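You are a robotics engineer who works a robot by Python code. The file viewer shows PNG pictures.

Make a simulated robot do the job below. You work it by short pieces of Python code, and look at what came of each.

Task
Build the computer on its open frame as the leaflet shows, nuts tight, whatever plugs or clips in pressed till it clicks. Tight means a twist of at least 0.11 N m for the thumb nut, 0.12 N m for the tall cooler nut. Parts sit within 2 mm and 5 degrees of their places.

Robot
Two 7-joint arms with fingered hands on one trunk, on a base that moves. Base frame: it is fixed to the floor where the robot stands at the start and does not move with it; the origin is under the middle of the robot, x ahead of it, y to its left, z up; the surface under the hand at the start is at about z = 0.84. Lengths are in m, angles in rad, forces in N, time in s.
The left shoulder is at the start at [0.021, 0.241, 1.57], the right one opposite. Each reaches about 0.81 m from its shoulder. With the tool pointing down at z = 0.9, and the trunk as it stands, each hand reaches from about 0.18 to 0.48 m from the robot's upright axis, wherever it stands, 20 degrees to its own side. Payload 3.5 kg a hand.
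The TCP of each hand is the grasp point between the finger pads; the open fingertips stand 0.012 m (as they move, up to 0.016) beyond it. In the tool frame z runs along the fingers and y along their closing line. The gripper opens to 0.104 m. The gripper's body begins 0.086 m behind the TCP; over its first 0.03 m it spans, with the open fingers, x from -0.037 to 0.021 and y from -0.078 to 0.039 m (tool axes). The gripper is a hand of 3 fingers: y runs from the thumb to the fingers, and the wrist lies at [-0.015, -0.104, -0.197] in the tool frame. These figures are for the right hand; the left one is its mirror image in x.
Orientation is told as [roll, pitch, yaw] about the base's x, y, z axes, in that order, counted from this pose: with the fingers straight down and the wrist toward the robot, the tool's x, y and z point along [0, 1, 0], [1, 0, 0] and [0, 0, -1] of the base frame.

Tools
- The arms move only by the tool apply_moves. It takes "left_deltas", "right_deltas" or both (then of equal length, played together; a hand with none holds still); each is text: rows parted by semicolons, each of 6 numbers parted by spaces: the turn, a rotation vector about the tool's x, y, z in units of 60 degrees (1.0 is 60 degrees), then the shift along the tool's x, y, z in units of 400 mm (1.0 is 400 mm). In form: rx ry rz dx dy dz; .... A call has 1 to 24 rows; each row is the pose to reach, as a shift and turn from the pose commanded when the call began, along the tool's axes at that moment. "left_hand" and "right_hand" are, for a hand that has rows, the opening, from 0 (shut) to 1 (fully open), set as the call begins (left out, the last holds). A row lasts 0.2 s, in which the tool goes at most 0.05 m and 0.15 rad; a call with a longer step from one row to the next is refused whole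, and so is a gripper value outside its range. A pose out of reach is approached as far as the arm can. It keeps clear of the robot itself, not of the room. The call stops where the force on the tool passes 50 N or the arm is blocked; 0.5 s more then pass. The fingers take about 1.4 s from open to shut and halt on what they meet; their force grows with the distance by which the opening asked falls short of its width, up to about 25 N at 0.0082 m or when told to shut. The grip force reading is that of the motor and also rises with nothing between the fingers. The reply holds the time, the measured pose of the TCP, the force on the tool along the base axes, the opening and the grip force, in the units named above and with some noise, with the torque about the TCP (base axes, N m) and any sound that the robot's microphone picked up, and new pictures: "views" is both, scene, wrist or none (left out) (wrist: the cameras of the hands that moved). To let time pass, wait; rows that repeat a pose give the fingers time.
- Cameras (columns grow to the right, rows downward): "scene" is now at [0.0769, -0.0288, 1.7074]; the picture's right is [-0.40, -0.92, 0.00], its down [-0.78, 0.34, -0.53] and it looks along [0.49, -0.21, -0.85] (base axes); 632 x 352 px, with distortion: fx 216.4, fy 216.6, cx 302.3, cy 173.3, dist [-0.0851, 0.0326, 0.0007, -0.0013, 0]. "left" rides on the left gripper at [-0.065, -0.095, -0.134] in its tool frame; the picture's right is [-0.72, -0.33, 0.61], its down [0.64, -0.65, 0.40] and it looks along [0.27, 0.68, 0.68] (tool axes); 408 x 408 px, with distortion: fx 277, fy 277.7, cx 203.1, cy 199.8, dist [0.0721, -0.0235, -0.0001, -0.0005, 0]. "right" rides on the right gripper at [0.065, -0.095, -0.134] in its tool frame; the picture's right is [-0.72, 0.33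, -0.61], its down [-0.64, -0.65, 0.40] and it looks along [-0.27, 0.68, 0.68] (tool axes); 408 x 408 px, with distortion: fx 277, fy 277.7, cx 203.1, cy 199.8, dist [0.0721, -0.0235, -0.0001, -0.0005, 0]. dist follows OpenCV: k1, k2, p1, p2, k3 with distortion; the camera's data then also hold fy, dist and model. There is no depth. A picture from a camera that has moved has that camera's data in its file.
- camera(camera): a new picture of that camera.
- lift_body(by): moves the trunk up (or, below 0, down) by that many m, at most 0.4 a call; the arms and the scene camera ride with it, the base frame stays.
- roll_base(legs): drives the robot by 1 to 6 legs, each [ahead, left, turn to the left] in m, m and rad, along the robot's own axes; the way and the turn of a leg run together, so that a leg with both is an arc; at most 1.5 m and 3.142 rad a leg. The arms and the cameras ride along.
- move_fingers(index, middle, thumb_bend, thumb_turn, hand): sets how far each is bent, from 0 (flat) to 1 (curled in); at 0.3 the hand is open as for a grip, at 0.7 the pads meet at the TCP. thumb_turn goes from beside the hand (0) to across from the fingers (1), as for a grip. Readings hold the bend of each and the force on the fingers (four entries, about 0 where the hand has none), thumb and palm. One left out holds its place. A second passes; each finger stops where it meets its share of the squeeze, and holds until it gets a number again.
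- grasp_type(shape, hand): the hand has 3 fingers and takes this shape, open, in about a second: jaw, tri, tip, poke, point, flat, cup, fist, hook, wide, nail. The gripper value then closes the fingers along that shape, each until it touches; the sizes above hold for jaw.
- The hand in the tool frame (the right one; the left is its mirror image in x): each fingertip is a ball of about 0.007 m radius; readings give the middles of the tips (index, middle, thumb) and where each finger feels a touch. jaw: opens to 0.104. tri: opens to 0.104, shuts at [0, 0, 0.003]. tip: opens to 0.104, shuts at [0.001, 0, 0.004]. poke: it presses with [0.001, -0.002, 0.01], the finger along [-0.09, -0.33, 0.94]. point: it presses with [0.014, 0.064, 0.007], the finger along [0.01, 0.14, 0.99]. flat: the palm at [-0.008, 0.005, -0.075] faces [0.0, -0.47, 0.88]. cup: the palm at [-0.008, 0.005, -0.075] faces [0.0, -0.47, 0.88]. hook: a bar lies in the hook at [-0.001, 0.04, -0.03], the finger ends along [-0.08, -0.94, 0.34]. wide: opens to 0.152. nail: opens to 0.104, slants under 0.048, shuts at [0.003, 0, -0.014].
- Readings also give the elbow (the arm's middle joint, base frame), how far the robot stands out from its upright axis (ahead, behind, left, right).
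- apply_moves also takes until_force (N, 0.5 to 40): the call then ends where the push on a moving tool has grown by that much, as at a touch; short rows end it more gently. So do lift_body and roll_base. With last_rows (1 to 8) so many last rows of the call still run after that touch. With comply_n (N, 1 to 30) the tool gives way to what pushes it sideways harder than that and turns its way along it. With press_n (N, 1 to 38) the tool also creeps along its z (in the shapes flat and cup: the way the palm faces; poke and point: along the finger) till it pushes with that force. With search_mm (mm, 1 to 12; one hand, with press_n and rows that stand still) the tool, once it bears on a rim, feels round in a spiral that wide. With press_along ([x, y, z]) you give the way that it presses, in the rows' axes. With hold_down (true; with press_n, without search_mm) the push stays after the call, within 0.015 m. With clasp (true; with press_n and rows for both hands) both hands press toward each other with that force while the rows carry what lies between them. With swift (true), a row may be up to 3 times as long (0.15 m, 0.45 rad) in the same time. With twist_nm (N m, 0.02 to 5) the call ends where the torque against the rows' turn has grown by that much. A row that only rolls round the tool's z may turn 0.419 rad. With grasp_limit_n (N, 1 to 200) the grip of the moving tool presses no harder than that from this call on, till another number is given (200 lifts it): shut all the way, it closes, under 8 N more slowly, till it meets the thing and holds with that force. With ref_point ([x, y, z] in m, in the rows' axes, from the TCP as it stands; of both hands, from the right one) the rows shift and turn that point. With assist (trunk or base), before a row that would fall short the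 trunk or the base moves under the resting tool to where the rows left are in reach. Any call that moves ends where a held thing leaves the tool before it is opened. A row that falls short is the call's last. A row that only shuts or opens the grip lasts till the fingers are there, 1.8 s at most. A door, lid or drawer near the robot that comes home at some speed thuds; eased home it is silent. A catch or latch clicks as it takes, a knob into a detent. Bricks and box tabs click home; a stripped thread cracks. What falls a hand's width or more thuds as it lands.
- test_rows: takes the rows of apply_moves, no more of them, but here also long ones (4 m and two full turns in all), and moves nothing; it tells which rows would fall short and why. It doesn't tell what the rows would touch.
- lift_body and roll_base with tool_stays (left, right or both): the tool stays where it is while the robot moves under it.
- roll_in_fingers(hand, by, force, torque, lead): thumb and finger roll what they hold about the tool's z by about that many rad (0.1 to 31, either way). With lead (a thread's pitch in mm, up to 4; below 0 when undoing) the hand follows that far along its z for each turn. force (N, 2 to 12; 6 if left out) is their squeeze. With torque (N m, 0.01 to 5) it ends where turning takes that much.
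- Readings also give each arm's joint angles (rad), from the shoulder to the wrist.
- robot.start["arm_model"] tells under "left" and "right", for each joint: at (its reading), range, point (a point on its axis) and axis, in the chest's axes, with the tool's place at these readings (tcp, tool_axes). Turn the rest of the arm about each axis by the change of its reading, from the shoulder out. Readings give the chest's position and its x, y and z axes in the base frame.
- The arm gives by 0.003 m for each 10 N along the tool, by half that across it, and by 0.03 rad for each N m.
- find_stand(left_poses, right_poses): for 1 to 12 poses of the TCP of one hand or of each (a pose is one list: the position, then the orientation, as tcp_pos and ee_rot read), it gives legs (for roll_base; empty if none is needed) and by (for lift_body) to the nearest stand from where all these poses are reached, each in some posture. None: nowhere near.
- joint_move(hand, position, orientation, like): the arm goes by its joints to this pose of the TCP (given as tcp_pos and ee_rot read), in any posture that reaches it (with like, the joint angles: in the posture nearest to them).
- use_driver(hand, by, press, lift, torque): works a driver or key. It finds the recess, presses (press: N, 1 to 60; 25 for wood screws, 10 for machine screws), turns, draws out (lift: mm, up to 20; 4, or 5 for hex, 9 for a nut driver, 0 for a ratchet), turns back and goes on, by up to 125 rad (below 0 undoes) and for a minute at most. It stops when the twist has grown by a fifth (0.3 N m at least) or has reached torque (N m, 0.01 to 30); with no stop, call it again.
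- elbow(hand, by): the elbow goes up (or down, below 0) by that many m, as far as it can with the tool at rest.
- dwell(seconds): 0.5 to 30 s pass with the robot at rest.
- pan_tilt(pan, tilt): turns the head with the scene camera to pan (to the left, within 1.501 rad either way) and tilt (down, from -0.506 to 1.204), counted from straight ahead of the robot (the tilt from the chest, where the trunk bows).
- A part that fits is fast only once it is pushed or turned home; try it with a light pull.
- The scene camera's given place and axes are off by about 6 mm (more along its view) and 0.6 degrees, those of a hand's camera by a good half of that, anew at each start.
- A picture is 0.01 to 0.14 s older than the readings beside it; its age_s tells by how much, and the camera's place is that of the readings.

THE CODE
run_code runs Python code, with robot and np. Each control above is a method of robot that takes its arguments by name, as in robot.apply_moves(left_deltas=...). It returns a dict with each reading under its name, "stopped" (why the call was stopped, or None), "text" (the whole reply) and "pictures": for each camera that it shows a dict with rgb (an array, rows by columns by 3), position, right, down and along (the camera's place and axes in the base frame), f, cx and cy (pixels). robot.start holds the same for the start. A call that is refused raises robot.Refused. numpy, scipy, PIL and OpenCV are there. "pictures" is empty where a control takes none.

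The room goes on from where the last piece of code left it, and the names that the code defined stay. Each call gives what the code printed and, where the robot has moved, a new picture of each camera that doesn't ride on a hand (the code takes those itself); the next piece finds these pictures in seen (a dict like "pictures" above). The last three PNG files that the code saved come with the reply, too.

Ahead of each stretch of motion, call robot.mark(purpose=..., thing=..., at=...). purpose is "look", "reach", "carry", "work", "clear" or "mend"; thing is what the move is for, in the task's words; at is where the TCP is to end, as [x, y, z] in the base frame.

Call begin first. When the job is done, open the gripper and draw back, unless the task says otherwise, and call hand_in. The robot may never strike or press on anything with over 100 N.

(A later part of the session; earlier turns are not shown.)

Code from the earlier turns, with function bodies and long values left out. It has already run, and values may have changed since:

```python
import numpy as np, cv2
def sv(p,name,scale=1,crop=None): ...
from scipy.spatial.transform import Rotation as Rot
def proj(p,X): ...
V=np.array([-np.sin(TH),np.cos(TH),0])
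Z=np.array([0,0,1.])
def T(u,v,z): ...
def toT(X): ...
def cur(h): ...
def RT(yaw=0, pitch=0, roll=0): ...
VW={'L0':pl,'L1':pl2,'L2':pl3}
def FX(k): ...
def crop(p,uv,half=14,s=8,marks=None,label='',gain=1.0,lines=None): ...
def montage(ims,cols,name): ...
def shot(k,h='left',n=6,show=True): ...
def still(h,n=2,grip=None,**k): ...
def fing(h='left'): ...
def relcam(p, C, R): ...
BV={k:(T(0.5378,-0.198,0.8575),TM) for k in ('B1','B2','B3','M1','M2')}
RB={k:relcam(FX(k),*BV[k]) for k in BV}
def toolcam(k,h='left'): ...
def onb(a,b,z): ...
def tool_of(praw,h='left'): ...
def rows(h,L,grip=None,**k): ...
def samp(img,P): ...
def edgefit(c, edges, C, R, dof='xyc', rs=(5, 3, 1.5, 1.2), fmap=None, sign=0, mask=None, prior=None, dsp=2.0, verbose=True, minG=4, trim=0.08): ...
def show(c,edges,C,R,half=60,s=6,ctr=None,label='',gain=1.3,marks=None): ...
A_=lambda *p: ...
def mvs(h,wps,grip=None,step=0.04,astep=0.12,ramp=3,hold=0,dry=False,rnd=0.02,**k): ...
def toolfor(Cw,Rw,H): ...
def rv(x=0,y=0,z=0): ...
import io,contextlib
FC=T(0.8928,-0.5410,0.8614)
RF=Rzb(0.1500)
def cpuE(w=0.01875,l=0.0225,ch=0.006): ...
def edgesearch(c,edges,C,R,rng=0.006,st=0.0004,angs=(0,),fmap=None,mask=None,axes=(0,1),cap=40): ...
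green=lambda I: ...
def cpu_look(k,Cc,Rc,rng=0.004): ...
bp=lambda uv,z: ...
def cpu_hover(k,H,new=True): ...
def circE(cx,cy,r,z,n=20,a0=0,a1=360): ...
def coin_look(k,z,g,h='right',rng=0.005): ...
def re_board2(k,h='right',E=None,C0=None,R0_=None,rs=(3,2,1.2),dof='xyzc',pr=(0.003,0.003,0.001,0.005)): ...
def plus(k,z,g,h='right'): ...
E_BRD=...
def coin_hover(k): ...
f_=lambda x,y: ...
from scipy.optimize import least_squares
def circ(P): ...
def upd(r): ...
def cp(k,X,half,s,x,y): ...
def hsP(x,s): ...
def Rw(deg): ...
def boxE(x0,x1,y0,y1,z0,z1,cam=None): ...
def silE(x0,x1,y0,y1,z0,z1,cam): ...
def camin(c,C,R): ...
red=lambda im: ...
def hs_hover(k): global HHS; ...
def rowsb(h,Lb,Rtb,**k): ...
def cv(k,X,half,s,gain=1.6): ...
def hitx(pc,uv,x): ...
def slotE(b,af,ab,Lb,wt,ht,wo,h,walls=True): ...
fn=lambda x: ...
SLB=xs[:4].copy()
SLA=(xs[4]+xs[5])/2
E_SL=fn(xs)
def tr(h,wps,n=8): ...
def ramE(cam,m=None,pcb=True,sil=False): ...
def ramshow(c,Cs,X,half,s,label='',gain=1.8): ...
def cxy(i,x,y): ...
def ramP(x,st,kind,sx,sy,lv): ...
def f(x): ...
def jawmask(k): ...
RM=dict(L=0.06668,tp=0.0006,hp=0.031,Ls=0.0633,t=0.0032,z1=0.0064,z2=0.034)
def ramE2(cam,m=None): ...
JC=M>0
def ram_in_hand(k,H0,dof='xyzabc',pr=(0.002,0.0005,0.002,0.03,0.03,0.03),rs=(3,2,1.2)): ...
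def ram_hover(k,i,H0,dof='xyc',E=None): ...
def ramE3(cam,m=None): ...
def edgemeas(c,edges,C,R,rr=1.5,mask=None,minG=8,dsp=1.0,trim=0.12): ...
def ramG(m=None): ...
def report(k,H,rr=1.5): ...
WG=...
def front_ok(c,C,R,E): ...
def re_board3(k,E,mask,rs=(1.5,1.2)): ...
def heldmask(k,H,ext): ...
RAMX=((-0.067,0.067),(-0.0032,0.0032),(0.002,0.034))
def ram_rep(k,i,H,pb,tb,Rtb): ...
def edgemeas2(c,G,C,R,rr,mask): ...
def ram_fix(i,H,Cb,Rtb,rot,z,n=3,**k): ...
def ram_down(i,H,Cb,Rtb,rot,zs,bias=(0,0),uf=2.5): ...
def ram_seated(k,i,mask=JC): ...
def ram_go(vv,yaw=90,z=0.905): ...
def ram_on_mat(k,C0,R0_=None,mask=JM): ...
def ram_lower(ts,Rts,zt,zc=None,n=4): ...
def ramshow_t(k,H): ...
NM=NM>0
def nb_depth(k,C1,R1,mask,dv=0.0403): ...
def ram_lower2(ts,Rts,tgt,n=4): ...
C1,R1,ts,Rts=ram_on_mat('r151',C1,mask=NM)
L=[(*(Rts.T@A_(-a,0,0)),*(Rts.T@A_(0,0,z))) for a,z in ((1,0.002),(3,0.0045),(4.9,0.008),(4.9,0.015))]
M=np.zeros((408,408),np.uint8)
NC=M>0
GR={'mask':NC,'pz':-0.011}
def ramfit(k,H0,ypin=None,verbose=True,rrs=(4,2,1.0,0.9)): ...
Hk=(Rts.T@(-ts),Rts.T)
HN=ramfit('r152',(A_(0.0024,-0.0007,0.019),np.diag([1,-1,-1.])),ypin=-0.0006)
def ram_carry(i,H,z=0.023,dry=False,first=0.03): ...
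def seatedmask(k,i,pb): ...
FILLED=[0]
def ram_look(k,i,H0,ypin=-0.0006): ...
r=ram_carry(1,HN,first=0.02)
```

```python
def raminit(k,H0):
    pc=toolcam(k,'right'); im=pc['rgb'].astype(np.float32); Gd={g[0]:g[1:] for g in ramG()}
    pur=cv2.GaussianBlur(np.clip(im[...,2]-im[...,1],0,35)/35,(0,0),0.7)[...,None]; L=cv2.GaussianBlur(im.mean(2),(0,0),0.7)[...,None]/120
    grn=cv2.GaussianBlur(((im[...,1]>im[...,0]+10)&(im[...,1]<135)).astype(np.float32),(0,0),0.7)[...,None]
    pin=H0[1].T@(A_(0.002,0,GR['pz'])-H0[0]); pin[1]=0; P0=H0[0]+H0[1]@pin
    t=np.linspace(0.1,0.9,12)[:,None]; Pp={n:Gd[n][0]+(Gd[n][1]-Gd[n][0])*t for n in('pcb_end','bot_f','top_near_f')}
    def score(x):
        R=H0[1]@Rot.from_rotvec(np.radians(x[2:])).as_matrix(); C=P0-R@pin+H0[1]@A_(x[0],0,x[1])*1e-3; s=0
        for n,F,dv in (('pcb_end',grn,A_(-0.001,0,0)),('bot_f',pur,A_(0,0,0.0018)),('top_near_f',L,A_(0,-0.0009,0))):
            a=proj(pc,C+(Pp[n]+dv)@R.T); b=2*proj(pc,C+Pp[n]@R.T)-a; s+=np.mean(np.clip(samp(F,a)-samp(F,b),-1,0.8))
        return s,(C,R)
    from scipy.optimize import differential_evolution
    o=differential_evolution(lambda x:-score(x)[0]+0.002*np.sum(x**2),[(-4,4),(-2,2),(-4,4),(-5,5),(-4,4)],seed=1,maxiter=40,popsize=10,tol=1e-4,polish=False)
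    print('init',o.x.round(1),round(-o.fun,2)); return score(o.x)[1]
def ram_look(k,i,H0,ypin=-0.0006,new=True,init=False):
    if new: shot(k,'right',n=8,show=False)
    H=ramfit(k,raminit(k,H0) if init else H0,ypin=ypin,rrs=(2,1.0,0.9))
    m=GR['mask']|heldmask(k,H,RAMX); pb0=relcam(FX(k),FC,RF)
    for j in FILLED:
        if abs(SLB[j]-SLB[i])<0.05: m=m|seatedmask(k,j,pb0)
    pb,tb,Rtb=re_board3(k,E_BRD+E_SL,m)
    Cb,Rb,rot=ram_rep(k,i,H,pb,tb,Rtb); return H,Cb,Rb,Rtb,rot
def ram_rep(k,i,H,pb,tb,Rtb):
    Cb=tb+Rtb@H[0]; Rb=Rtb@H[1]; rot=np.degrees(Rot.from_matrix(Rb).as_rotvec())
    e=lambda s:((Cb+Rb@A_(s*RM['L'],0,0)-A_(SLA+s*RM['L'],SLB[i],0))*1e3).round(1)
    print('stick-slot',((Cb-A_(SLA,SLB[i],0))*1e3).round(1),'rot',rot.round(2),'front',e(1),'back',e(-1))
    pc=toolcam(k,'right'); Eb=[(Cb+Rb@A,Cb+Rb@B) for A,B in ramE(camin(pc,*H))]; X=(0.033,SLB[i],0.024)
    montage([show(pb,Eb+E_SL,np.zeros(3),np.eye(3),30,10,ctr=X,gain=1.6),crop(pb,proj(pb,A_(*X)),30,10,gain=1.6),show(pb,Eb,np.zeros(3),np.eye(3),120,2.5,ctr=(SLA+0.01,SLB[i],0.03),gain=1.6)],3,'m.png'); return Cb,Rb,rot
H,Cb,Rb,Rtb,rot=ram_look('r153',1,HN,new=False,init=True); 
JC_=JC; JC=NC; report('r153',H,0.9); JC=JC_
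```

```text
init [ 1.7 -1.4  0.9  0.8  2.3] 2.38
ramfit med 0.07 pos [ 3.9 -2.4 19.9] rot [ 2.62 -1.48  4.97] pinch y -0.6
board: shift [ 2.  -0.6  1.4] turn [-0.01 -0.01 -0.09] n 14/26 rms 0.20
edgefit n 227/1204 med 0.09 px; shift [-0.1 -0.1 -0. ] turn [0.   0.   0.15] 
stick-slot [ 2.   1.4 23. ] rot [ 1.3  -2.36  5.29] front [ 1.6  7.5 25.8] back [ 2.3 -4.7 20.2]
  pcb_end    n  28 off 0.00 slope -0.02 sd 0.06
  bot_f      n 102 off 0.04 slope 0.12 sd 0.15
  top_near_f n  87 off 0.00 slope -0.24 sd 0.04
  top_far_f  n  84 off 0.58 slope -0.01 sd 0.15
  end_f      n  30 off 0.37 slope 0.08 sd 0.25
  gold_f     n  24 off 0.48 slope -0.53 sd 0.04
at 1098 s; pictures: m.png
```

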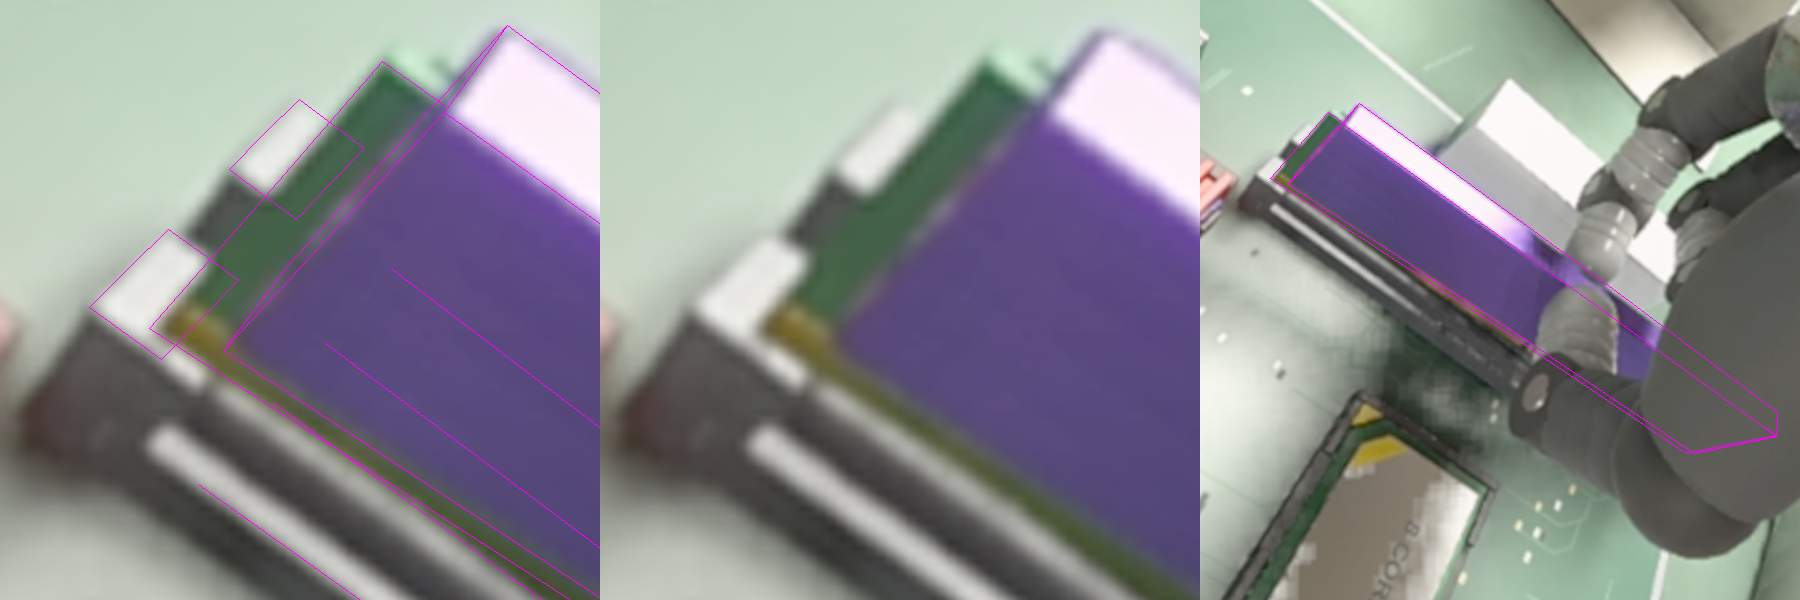

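```python
cl=shot('Lv1','left',n=4); print(toT(cl['position']),toT(cl['along']),toT(cur('left')[0]))
pc=toolcam('r153','right'); 
for nm,e in (('pcb 6-31',(A_(RM['L'],RM['tp'],0.006),A_(RM['L'],RM['tp'],0.031))),('top end',(A_(RM['Ls'],-0.003,0.034),A_(RM['Ls'],0.003,0.034)))):
    P,uv,nn,d=edgemeas(pc,[e],*H,rr=1.0,trim=0.04)[0]; print(nm,np.c_[P[:,2]*1e3,d].round(2).T)
```

```text
[ 1.3384 -0.5581  1.1151] [ 0.4895 -0.6151 -0.6181] [ 1.4307 -0.6366  0.9912]
pcb 6-31 [[ 7.    7.82  8.64  9.46 10.29 12.75 13.57 14.39 15.21 16.04 16.86 17.68 18.5  19.32 20.14 20.96 21.79 22.61 23.43 24.25 25.07 25.89 26.71 27.54 28.36 29.18
  30.  ]
 [-0.1  -0.05  0.   -0.05 -0.1   0.05  0.2   0.15  0.1   0.05  0.05  0.   -0.05 -0.05 -0.05 -0.05 -0.05 -0.05 -0.05  0.    0.    0.    0.05  0.05  0.05  0.1
   0.1 ]]
top end [[34.   34.   34.   34.   34.   34.   34.   34.   34.   34.  ]
 [ 0.85  0.65  0.6   0.55  0.55  0.5   0.45  0.5   0.5   0.45]]
at 1098 s; pictures: l.png
```

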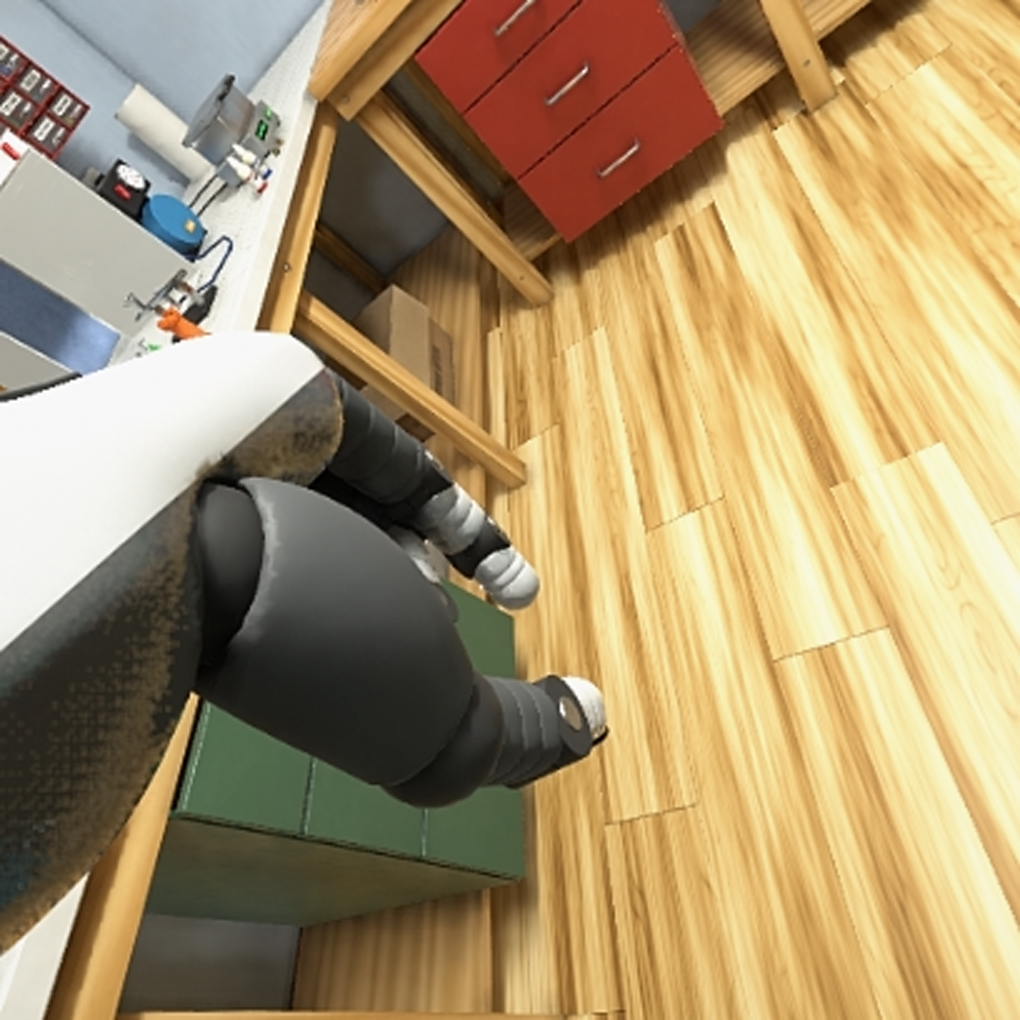

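```python
r=ram_fix(1,H,Cb,Rtb,rot,0.020,n=4); fing('right')
H,Cb,Rb,Rtb,rot=ram_look('r154',1,H)
pc=toolcam('r154','right'); P,uv,nn,d=edgemeas(pc,[(A_(RM['L'],RM['tp'],0.006),A_(RM['L'],RM['tp'],0.031))],*H,rr=1.0,trim=0.04)[0]; print(np.c_[P[:,2]*1e3,d].round(2).T)
```

```text
move [-2.  -1.4 -3. ]
right T [ 0.8662 -0.5941  0.9003] F [-0.2  0.  -1.7] w 0.0029 gf 10.3 | stop: None | right joints allow a turn about the tool's z of: [1.92, 0.0]
  tips [[0.0063, 0.0063, -0.0137], [-0.009, -0.0034, -0.0584], [0.0042, -0.0112, -0.0152]] forces [7.7, 0.0, 0.0, 0.1, 7.7, 0.0] torque [0.   0.02 0.01]
ramfit med 0.04 pos [ 4.1 -2.5 20.6] rot [ 3.03 -1.18  4.32] pinch y -0.6
board: shift [ 1.2 -2.1 -0.2] turn [-0.03  0.   -0.15] n 13/25 rms 0.25
edgefit n 215/1177 med 0.08 px; shift [-0.  -0.2 -0.3] turn [0.   0.   0.22] 
stick-slot [-0.7  1.  19.2] rot [ 0.51  0.09 -0.35] front [-0.7  0.6 19.1] back [-0.7  1.4 19.3]
[[ 7.    7.82  8.64  9.46 10.29 11.11 11.93 12.75 13.57 14.39 15.21 16.04 16.86 17.68 18.5  19.32]
 [-0.1  -0.05  0.05  0.15  0.2   0.15 -0.35 -0.1  -0.1  -0.3   0.    0.   -0.1   0.    0.1   0.05]]
at 1099 s; pictures: scene, m.png
```

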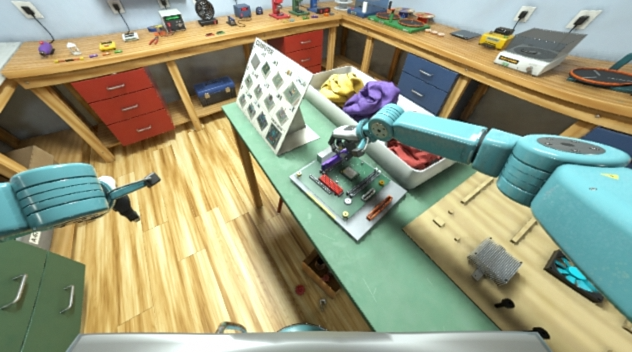

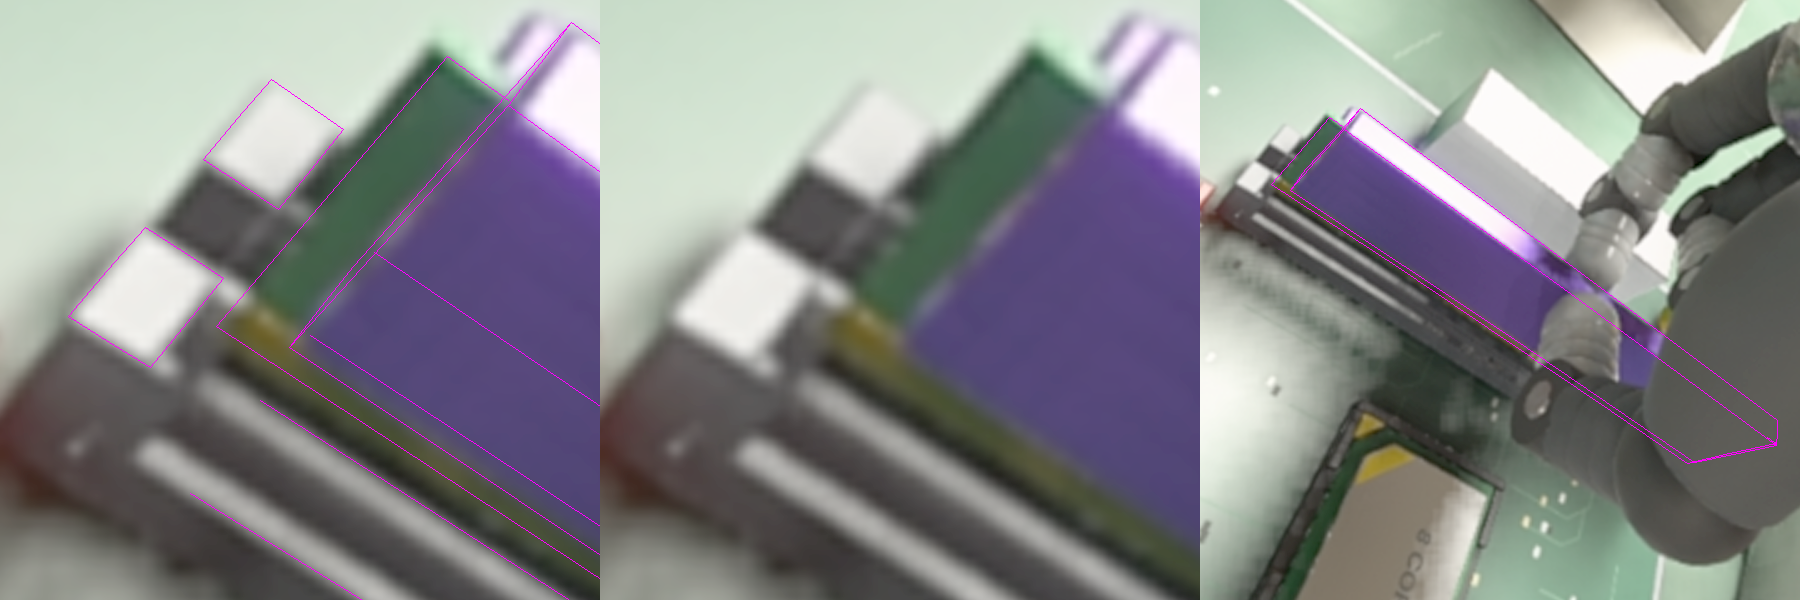

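```python
H153=ramfit('r153',raminit('r153',HN),ypin=-0.0006,rrs=(2,1.0,0.9))
Hm=((H153[0]*2+H[0])/3,H153[1]@Rot.from_rotvec(Rot.from_matrix(H153[1].T@H[1]).as_rotvec()/3).as_matrix())
def tool_in_board(k):
    C,R=BV[k]; pt,Rt=tool_of(VW[k],'right'); return RB[k],R.T@(pt-C),R.T@Rt
pb,tb,Rtb=tool_in_board('r154'); Cb,Rb,rot=ram_rep('r154',1,Hm,pb,tb,Rtb)
r=ram_down(1,Hm,Cb,Rtb,rot,[0.0185,0.0175,0.0155,0.0135,0.0115,0.010]); fing('right'); print(r.get('right_touch'))
H,Cb,Rb,Rtb,rot=ram_look('r155',1,Hm)
```

```text
init [ 1.7 -1.4  0.9  0.8  2.3] 2.38
ramfit med 0.07 pos [ 3.9 -2.4 19.9] rot [ 2.62 -1.48  4.97] pinch y -0.6
stick-slot [-0.8  1.  19.7] rot [ 0.23 -0.08  0.09] front [-0.8  1.1 19.8] back [-0.8  0.9 19.6]
right T [ 0.8667 -0.5959  0.8918] F [ 0.7 -0.5  0.8] w 0.0029 gf 10.0 | stop: None | right joints allow a turn about the tool's z of: [1.92, 0.0]
  tips [[0.0063, 0.0063, -0.0137], [-0.009, -0.0034, -0.0584], [0.0042, -0.0112, -0.0152]] forces [8.0, 0.1, 0.0, 0.0, 7.9, 0.0] torque [-0.01  0.05  0.01]
[[0.0041, 0.0012, -0.0122], None, [0.004, -0.0058, -0.0125]]
ramfit med 0.05 pos [ 2.3 -1.9 20.8] rot [1.98 2.72 5.17] pinch y -0.6
board: shift [ 1.2 -1.2  0.1] turn [-0.05 -0.04 -0.13] n 9/25 rms 0.19
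edgefit n 205/1160 med 0.11 px; shift [ 0.1 -0.6 -0.7] turn [0.   0.   0.13] 
stick-slot [-2.9 -0.5  9.9] rot [-0.75  4.45  0.44] front [-3.1 -0.   4.7] back [-2.7 -1.  15.1]
at 1101 s; pictures: scene, m.png
```

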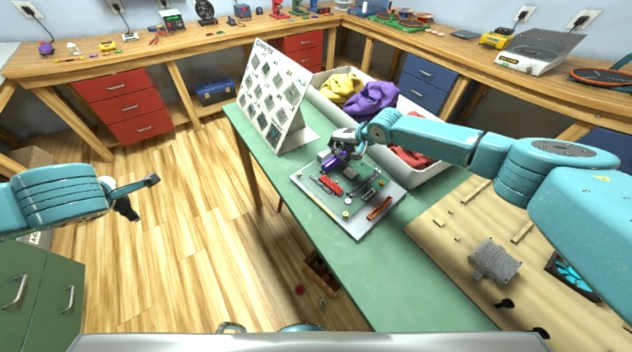

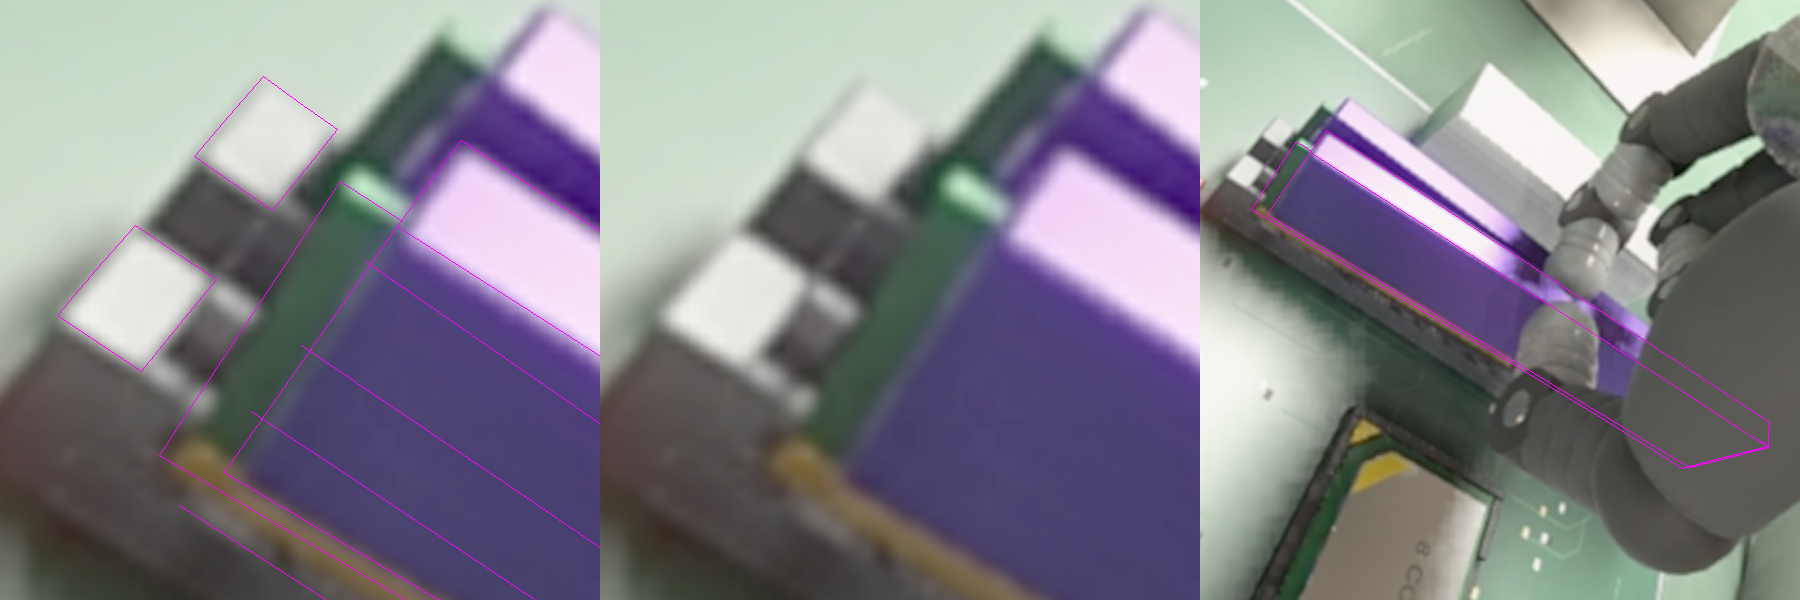

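```python
robot.mark(purpose='mend',thing='RAM stick 2',at=list(cur('right')[0]))
def prow(Rtb,w,d): return (*(Rtb.T@A_(*w)),*(Rtb.T@A_(*d)*1e-3))
L=[prow(Rtb,(0.2,-0.5,0),(0.3,0.1,1.6)),prow(Rtb,(0.5,-1.0,-0.1),(1.7,0.3,2.6)),prow(Rtb,(0.7,-1.5,-0.3),(3.2,0.5,2.7))]
r=rows('right',L,ref_point=list(H[0]),until_force=2.5); fing('right')
H,Cb,Rb,Rtb,rot=ram_look('r156',1,H)
```

```text
right T [ 0.8678 -0.5952  0.8931] F [-0.1 -0.4  0. ] w 0.0029 gf 10.0 | stop: None | right joints allow a turn about the tool's z of: [1.745, 0.0]
  tips [[0.0063, 0.0063, -0.0137], [-0.009, -0.0034, -0.0584], [0.0035, -0.0119, -0.0155]] forces [8.4, 0.0, 0.0, 0.1, 7.7, 0.0] torque [-0.03  0.02  0.01]
ramfit med 0.06 pos [ 2.8 -1.9 20.8] rot [1.73 1.69 5.33] pinch y -0.6
board: shift [ 1.7 -1.2  0.4] turn [-0.02 -0.09 -0.19] n 10/25 rms 0.15
edgefit n 196/1168 med 0.07 px; shift [-0.  -0.3 -0.3] turn [0.   0.   0.21] 
stick-slot [ 0.5 -0.  12.1] rot [-0.26  1.85  0.16] front [ 0.5  0.2 10. ] back [ 0.5 -0.2 14.3]
at 1102 s; pictures: scene, m.png
```

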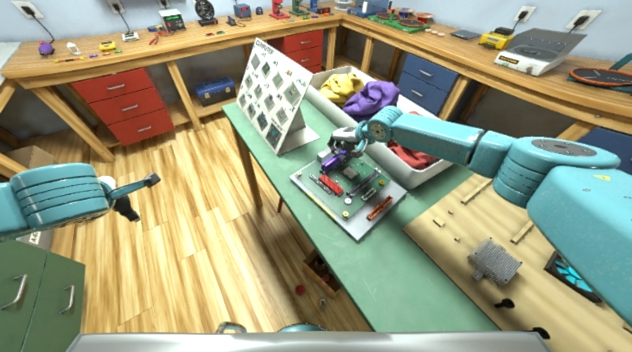

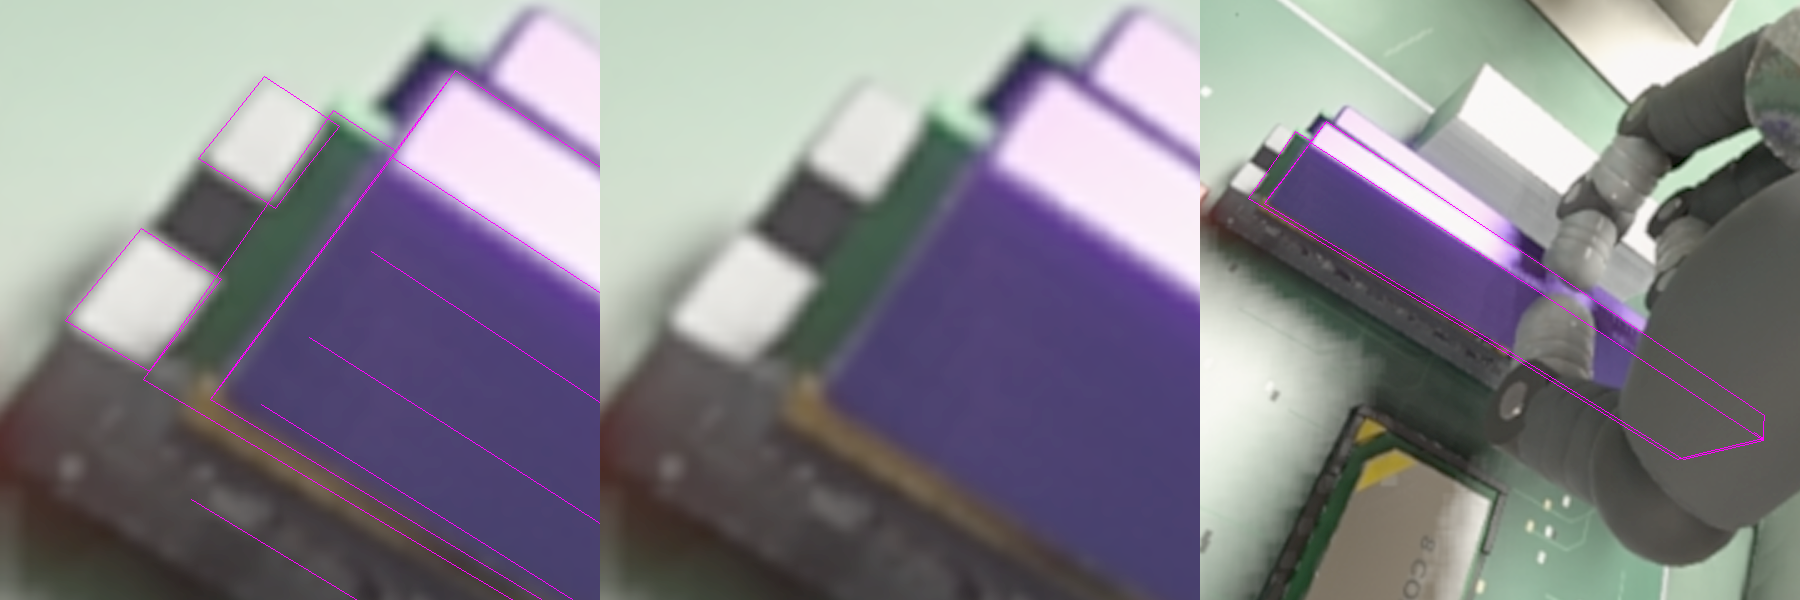

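```python
robot.mark(purpose='carry',thing='RAM stick 2',at=list(cur('right')[0]-0.004*Z))
L=[prow(Rtb,(0,-0.9,0),(0,0,-1.2)),prow(Rtb,(0,-1.8,0),(0,0,-2.4)),prow(Rtb,(0,-1.8,0),(-0.1,0,-3.8)),prow(Rtb,(0,-1.8,0),(-0.2,0,-5.2))]
r=rows('right',L,ref_point=list(H[0]),until_force=2.2); fing('right'); print(r.get('right_touch'))
H,Cb,Rb,Rtb,rot=ram_look('r157',1,H)
```

```text
right T [ 0.8693 -0.5959  0.8936] F [ 1.1 -0.7  0.5] w 0.0031 gf 9.5 | stop: stopped in row 3 (right hand): the force on the tool changed by as much as was asked; the commanded pose now lies on the row's line, as far along as the tool got | right joints allow a turn about the tool's z of: [1.745, 0.0] / stopped in row 3 (right hand): the force on the tool changed by as much as was asked; the commanded pose now lies on the row's line, as far along as the tool got
  tips [[0.0063, 0.0063, -0.0137], [-0.009, -0.0034, -0.0584], [0.0042, -0.011, -0.0159]] forces [8.1, 0.0, 0.0, 0.0, 8.2, 0.0] torque [ 0.03  0.04 -0.01]
[[0.004, 0.0016, -0.0119], None, [0.0031, -0.0056, -0.0126]]
ramfit med 0.06 pos [ 2.5 -2.6 20.6] rot [3.03 2.29 5.6 ] pinch y -0.6
board: shift [ 1.6 -1.3  0.2] turn [-0.03 -0.03 -0.12] n 10/25 rms 0.16
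edgefit n 196/1135 med 0.10 px; shift [ 0.2 -0.7 -1. ] turn [0.   0.   0.01] 
stick-slot [ 0.4  0.3 11.9] rot [0.93 1.2  0.57] front [ 0.4  1.  10.5] back [ 0.4 -0.3 13.3]
at 1103 s; pictures: scene, m.png
```

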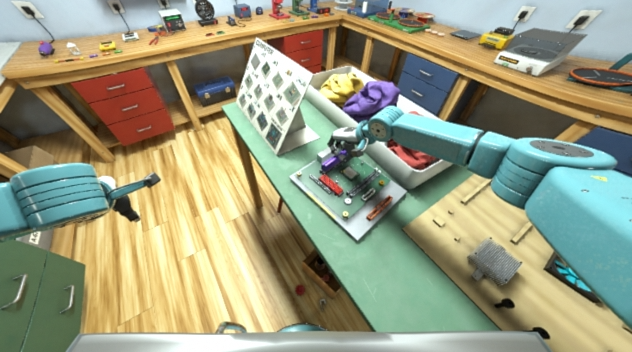

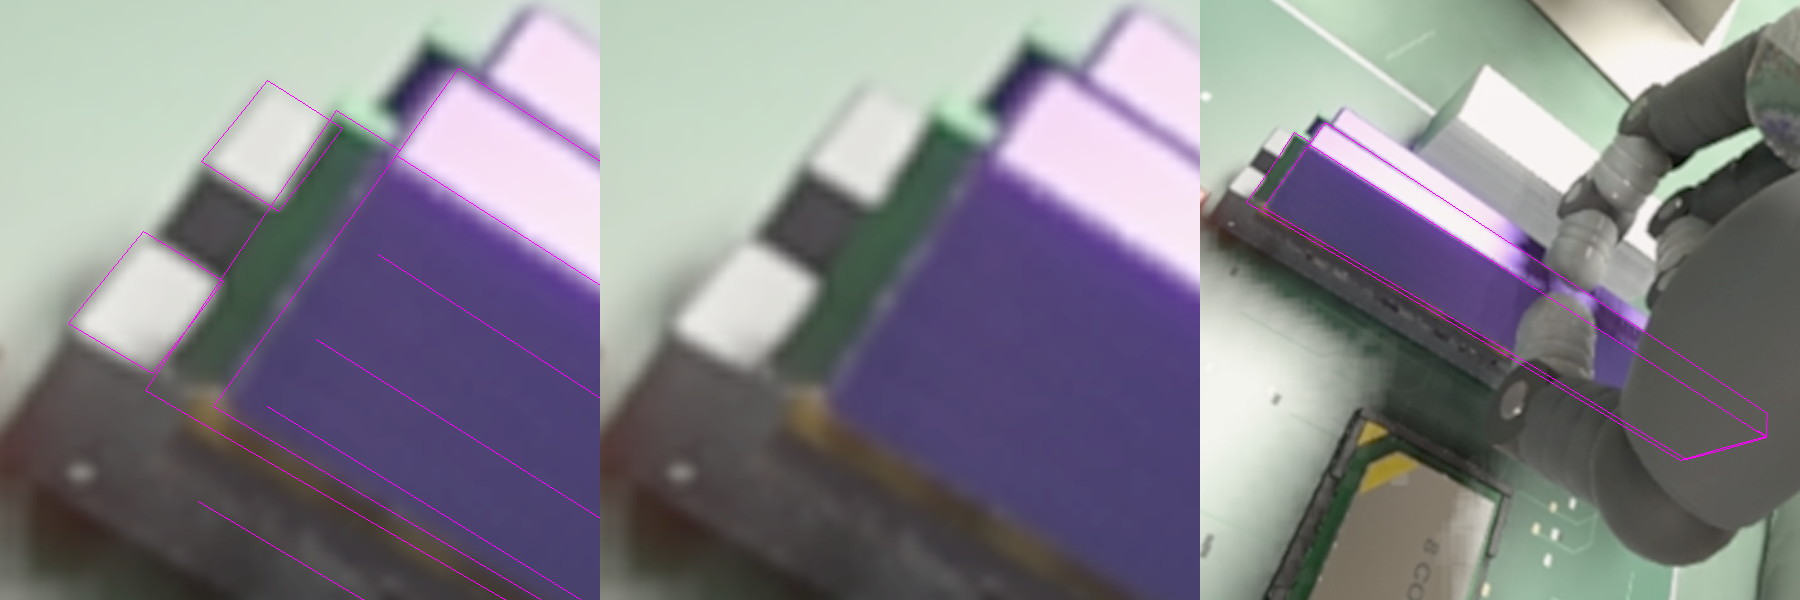

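```python
for k in ('r154','r155','r156','r157'):
    pb=RB[k]; G=[g[1:] for g in ramG() if g[0] in('top_near_f','bot_f')]+[(A_(RM['L'],RM['tp'],0.007),A_(RM['L'],RM['tp'],0.031))]
    Hk_=ramfit(k,{'r154':Hm,'r155':(A_(.0023,-.0019,.0208),np.diag([1,-1,-1.])@rv(1.98,2.72,5.17))}.get(k,H),ypin=-0.0006,verbose=False,rrs=(2,1,0.9))
    _,tb_,Rtb_=tool_in_board(k); C0=tb_+Rtb_@Hk_[0]; r0=Rot.from_matrix(Rtb_@Hk_[1]).as_rotvec()
    C0c=C0.copy(); C0c[1]=SLB[1]; C0c[2]-=(C0[1]-SLB[1])/0.6
    with contextlib.redirect_stdout(io.StringIO()): C,R=edgefit(pb,G,C0c,Rot.from_rotvec([r0[0],r0[1]-r0[2]/0.65,0]).as_matrix(),'xzab',rs=(1.2,1.0),mask=NC,minG=8)
    print(k,'if in line with the slot: front z %.1f back z %.1f'%tuple((C+R@A_(s*RM['L'],0,0))[2]*1e3 for s in(1,-1)),'a %.1f'%((C[0]-SLA)*1e3),np.degrees(Rot.from_matrix(R).as_rotvec()).round(2),' pinch at',((tb_+Rtb_@A_(0.004,-0.0006,-0.012)-A_(SLA,SLB[1],0))*1e3).round(1))
sv(VW['r157'],'l.png',2.5)
sc=seen['scene']; crop(sc,proj(sc,onb(SLA,SLB[1],0.03)),30,16,gain=1.3).save('a.png')
```

```text
r154 if in line with the slot: front z 17.8 back z 17.1 a -0.6 [ 1.08 -0.33 -0.01]  pinch at [-0.2  0.5 51.8]
r155 if in line with the slot: front z 4.0 back z 27.3 a -4.5 [-16.12  10.     1.3 ]  pinch at [-0.2 -0.3 42.7]
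r156 if in line with the slot: front z 9.6 back z 14.7 a 0.4 [-0.14  2.2  -0.  ]  pinch at [ 1.7 -0.2 44.9]
r157 if in line with the slot: front z 8.9 back z 13.5 a 0.2 [1.38 1.96 0.01]  pinch at [ 1.2 -0.5 44.6]
at 1103 s; pictures: l.png, a.png
```

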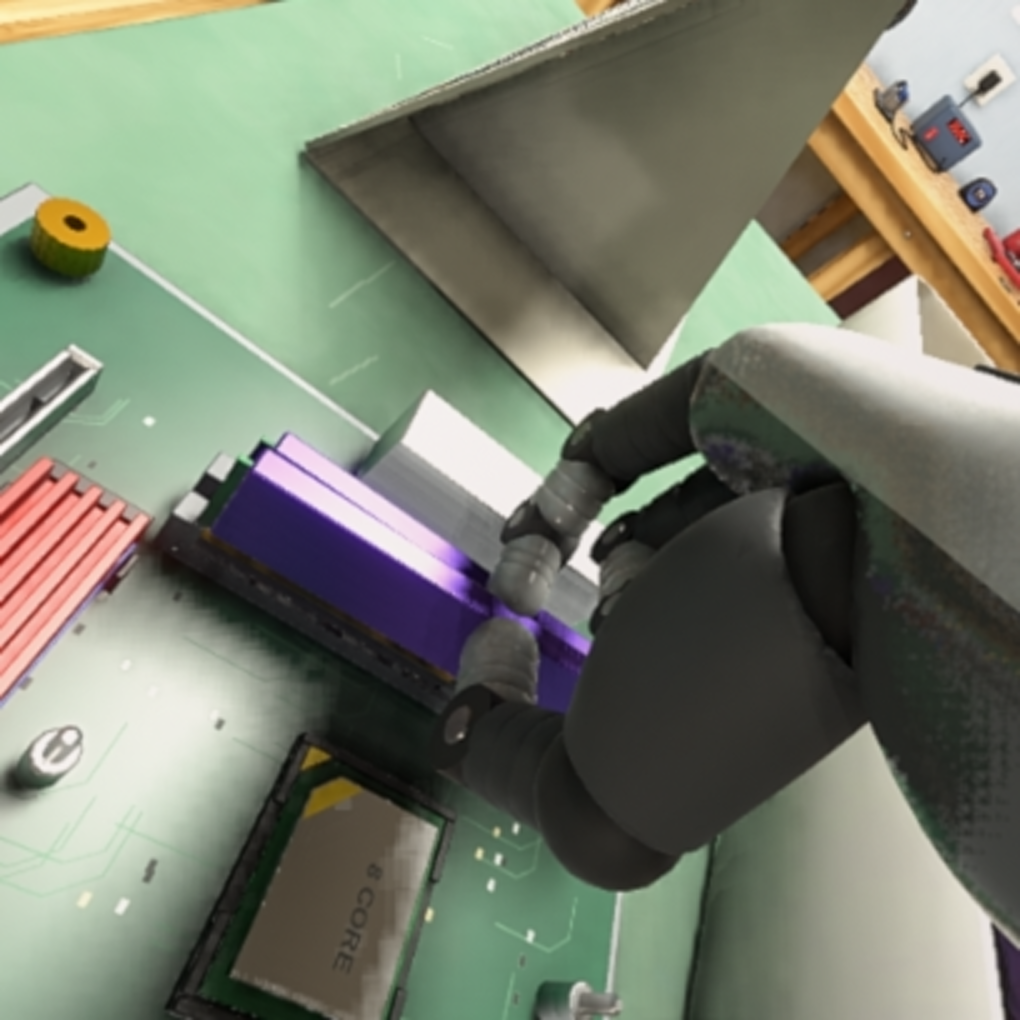

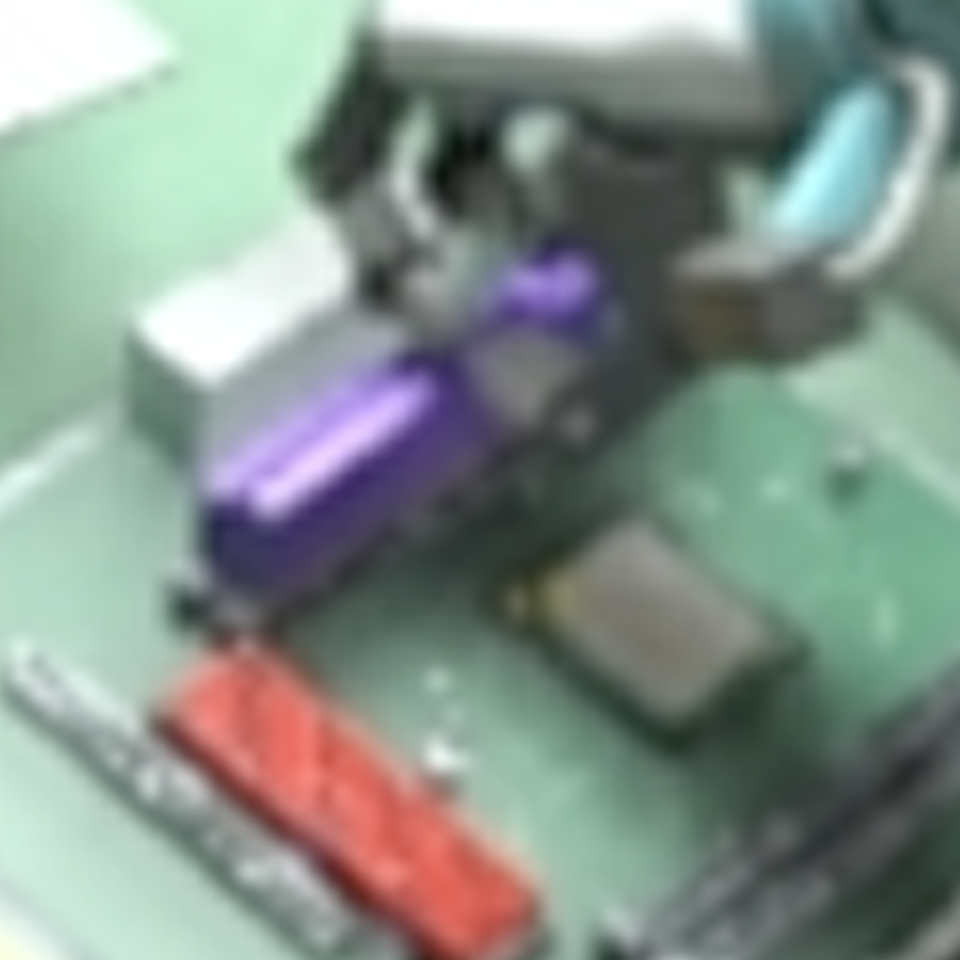

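```python
r=still('right',n=3,grip=0.14); fing('right')
shot('r158','right',n=8); pb,tb,Rtb=re_board3('r158',E_BRD+E_SL,NM|seatedmask('r158',0,relcam(FX('r158'),FC,RF))|seatedmask('r158',1,relcam(FX('r158'),FC,RF)))
G=[g[1:] for g in ramG() if g[0] in('top_near_f','bot_f')]+[(A_(RM['L'],RM['tp'],0.012),A_(RM['L'],RM['tp'],0.031))]
for z in (0.006,):
    C,R=edgefit(pb,G,A_(SLA,SLB[1],z),np.eye(3),'xzab',rs=(3,1.5,1.0),mask=NM,minG=8); print('front z %.1f back z %.1f'%tuple((C+R@A_(s*RM['L'],0,0))[2]*1e3 for s in(1,-1)))
show(pb,ramE(camin(pb,C,R)),C,R,100,7,ctr=(0.025,0,0.015),gain=1.6).save('m.png')
```

```text
right T [ 0.8695 -0.5959  0.8936] F [ 0.5 -0.3  0.1] w 0.0144 gf 0.2 | stop: None | right joints allow a turn about the tool's z of: [1.745, 0.0]
  tips [[0.0025, 0.0138, -0.0125], [-0.0085, -0.004, -0.0478], [0.0025, -0.0152, -0.0154]] forces [0.1, 0.1, 0.1, 0.0, 0.0, 0.0] torque [-0.01 -0.01  0.02]
board: shift [ 2.7 -1.7 -0.3] turn [ 0.   -0.01 -0.1 ] n 5/25 rms 0.13
edgefit n 186/1134 med 0.07 px; shift [ 0.2 -0.3  0. ] turn [0. 0. 0.] 
edgefit n 85/101 med 0.12 px; shift [  0.8   0.  -10.3] turn [85.33  2.91  0.  ] per edge [-0.1, -0.0, 0.0]
front z -6.6 back z -2.1
at 1104 s; pictures: scene, l.png, m.png
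```

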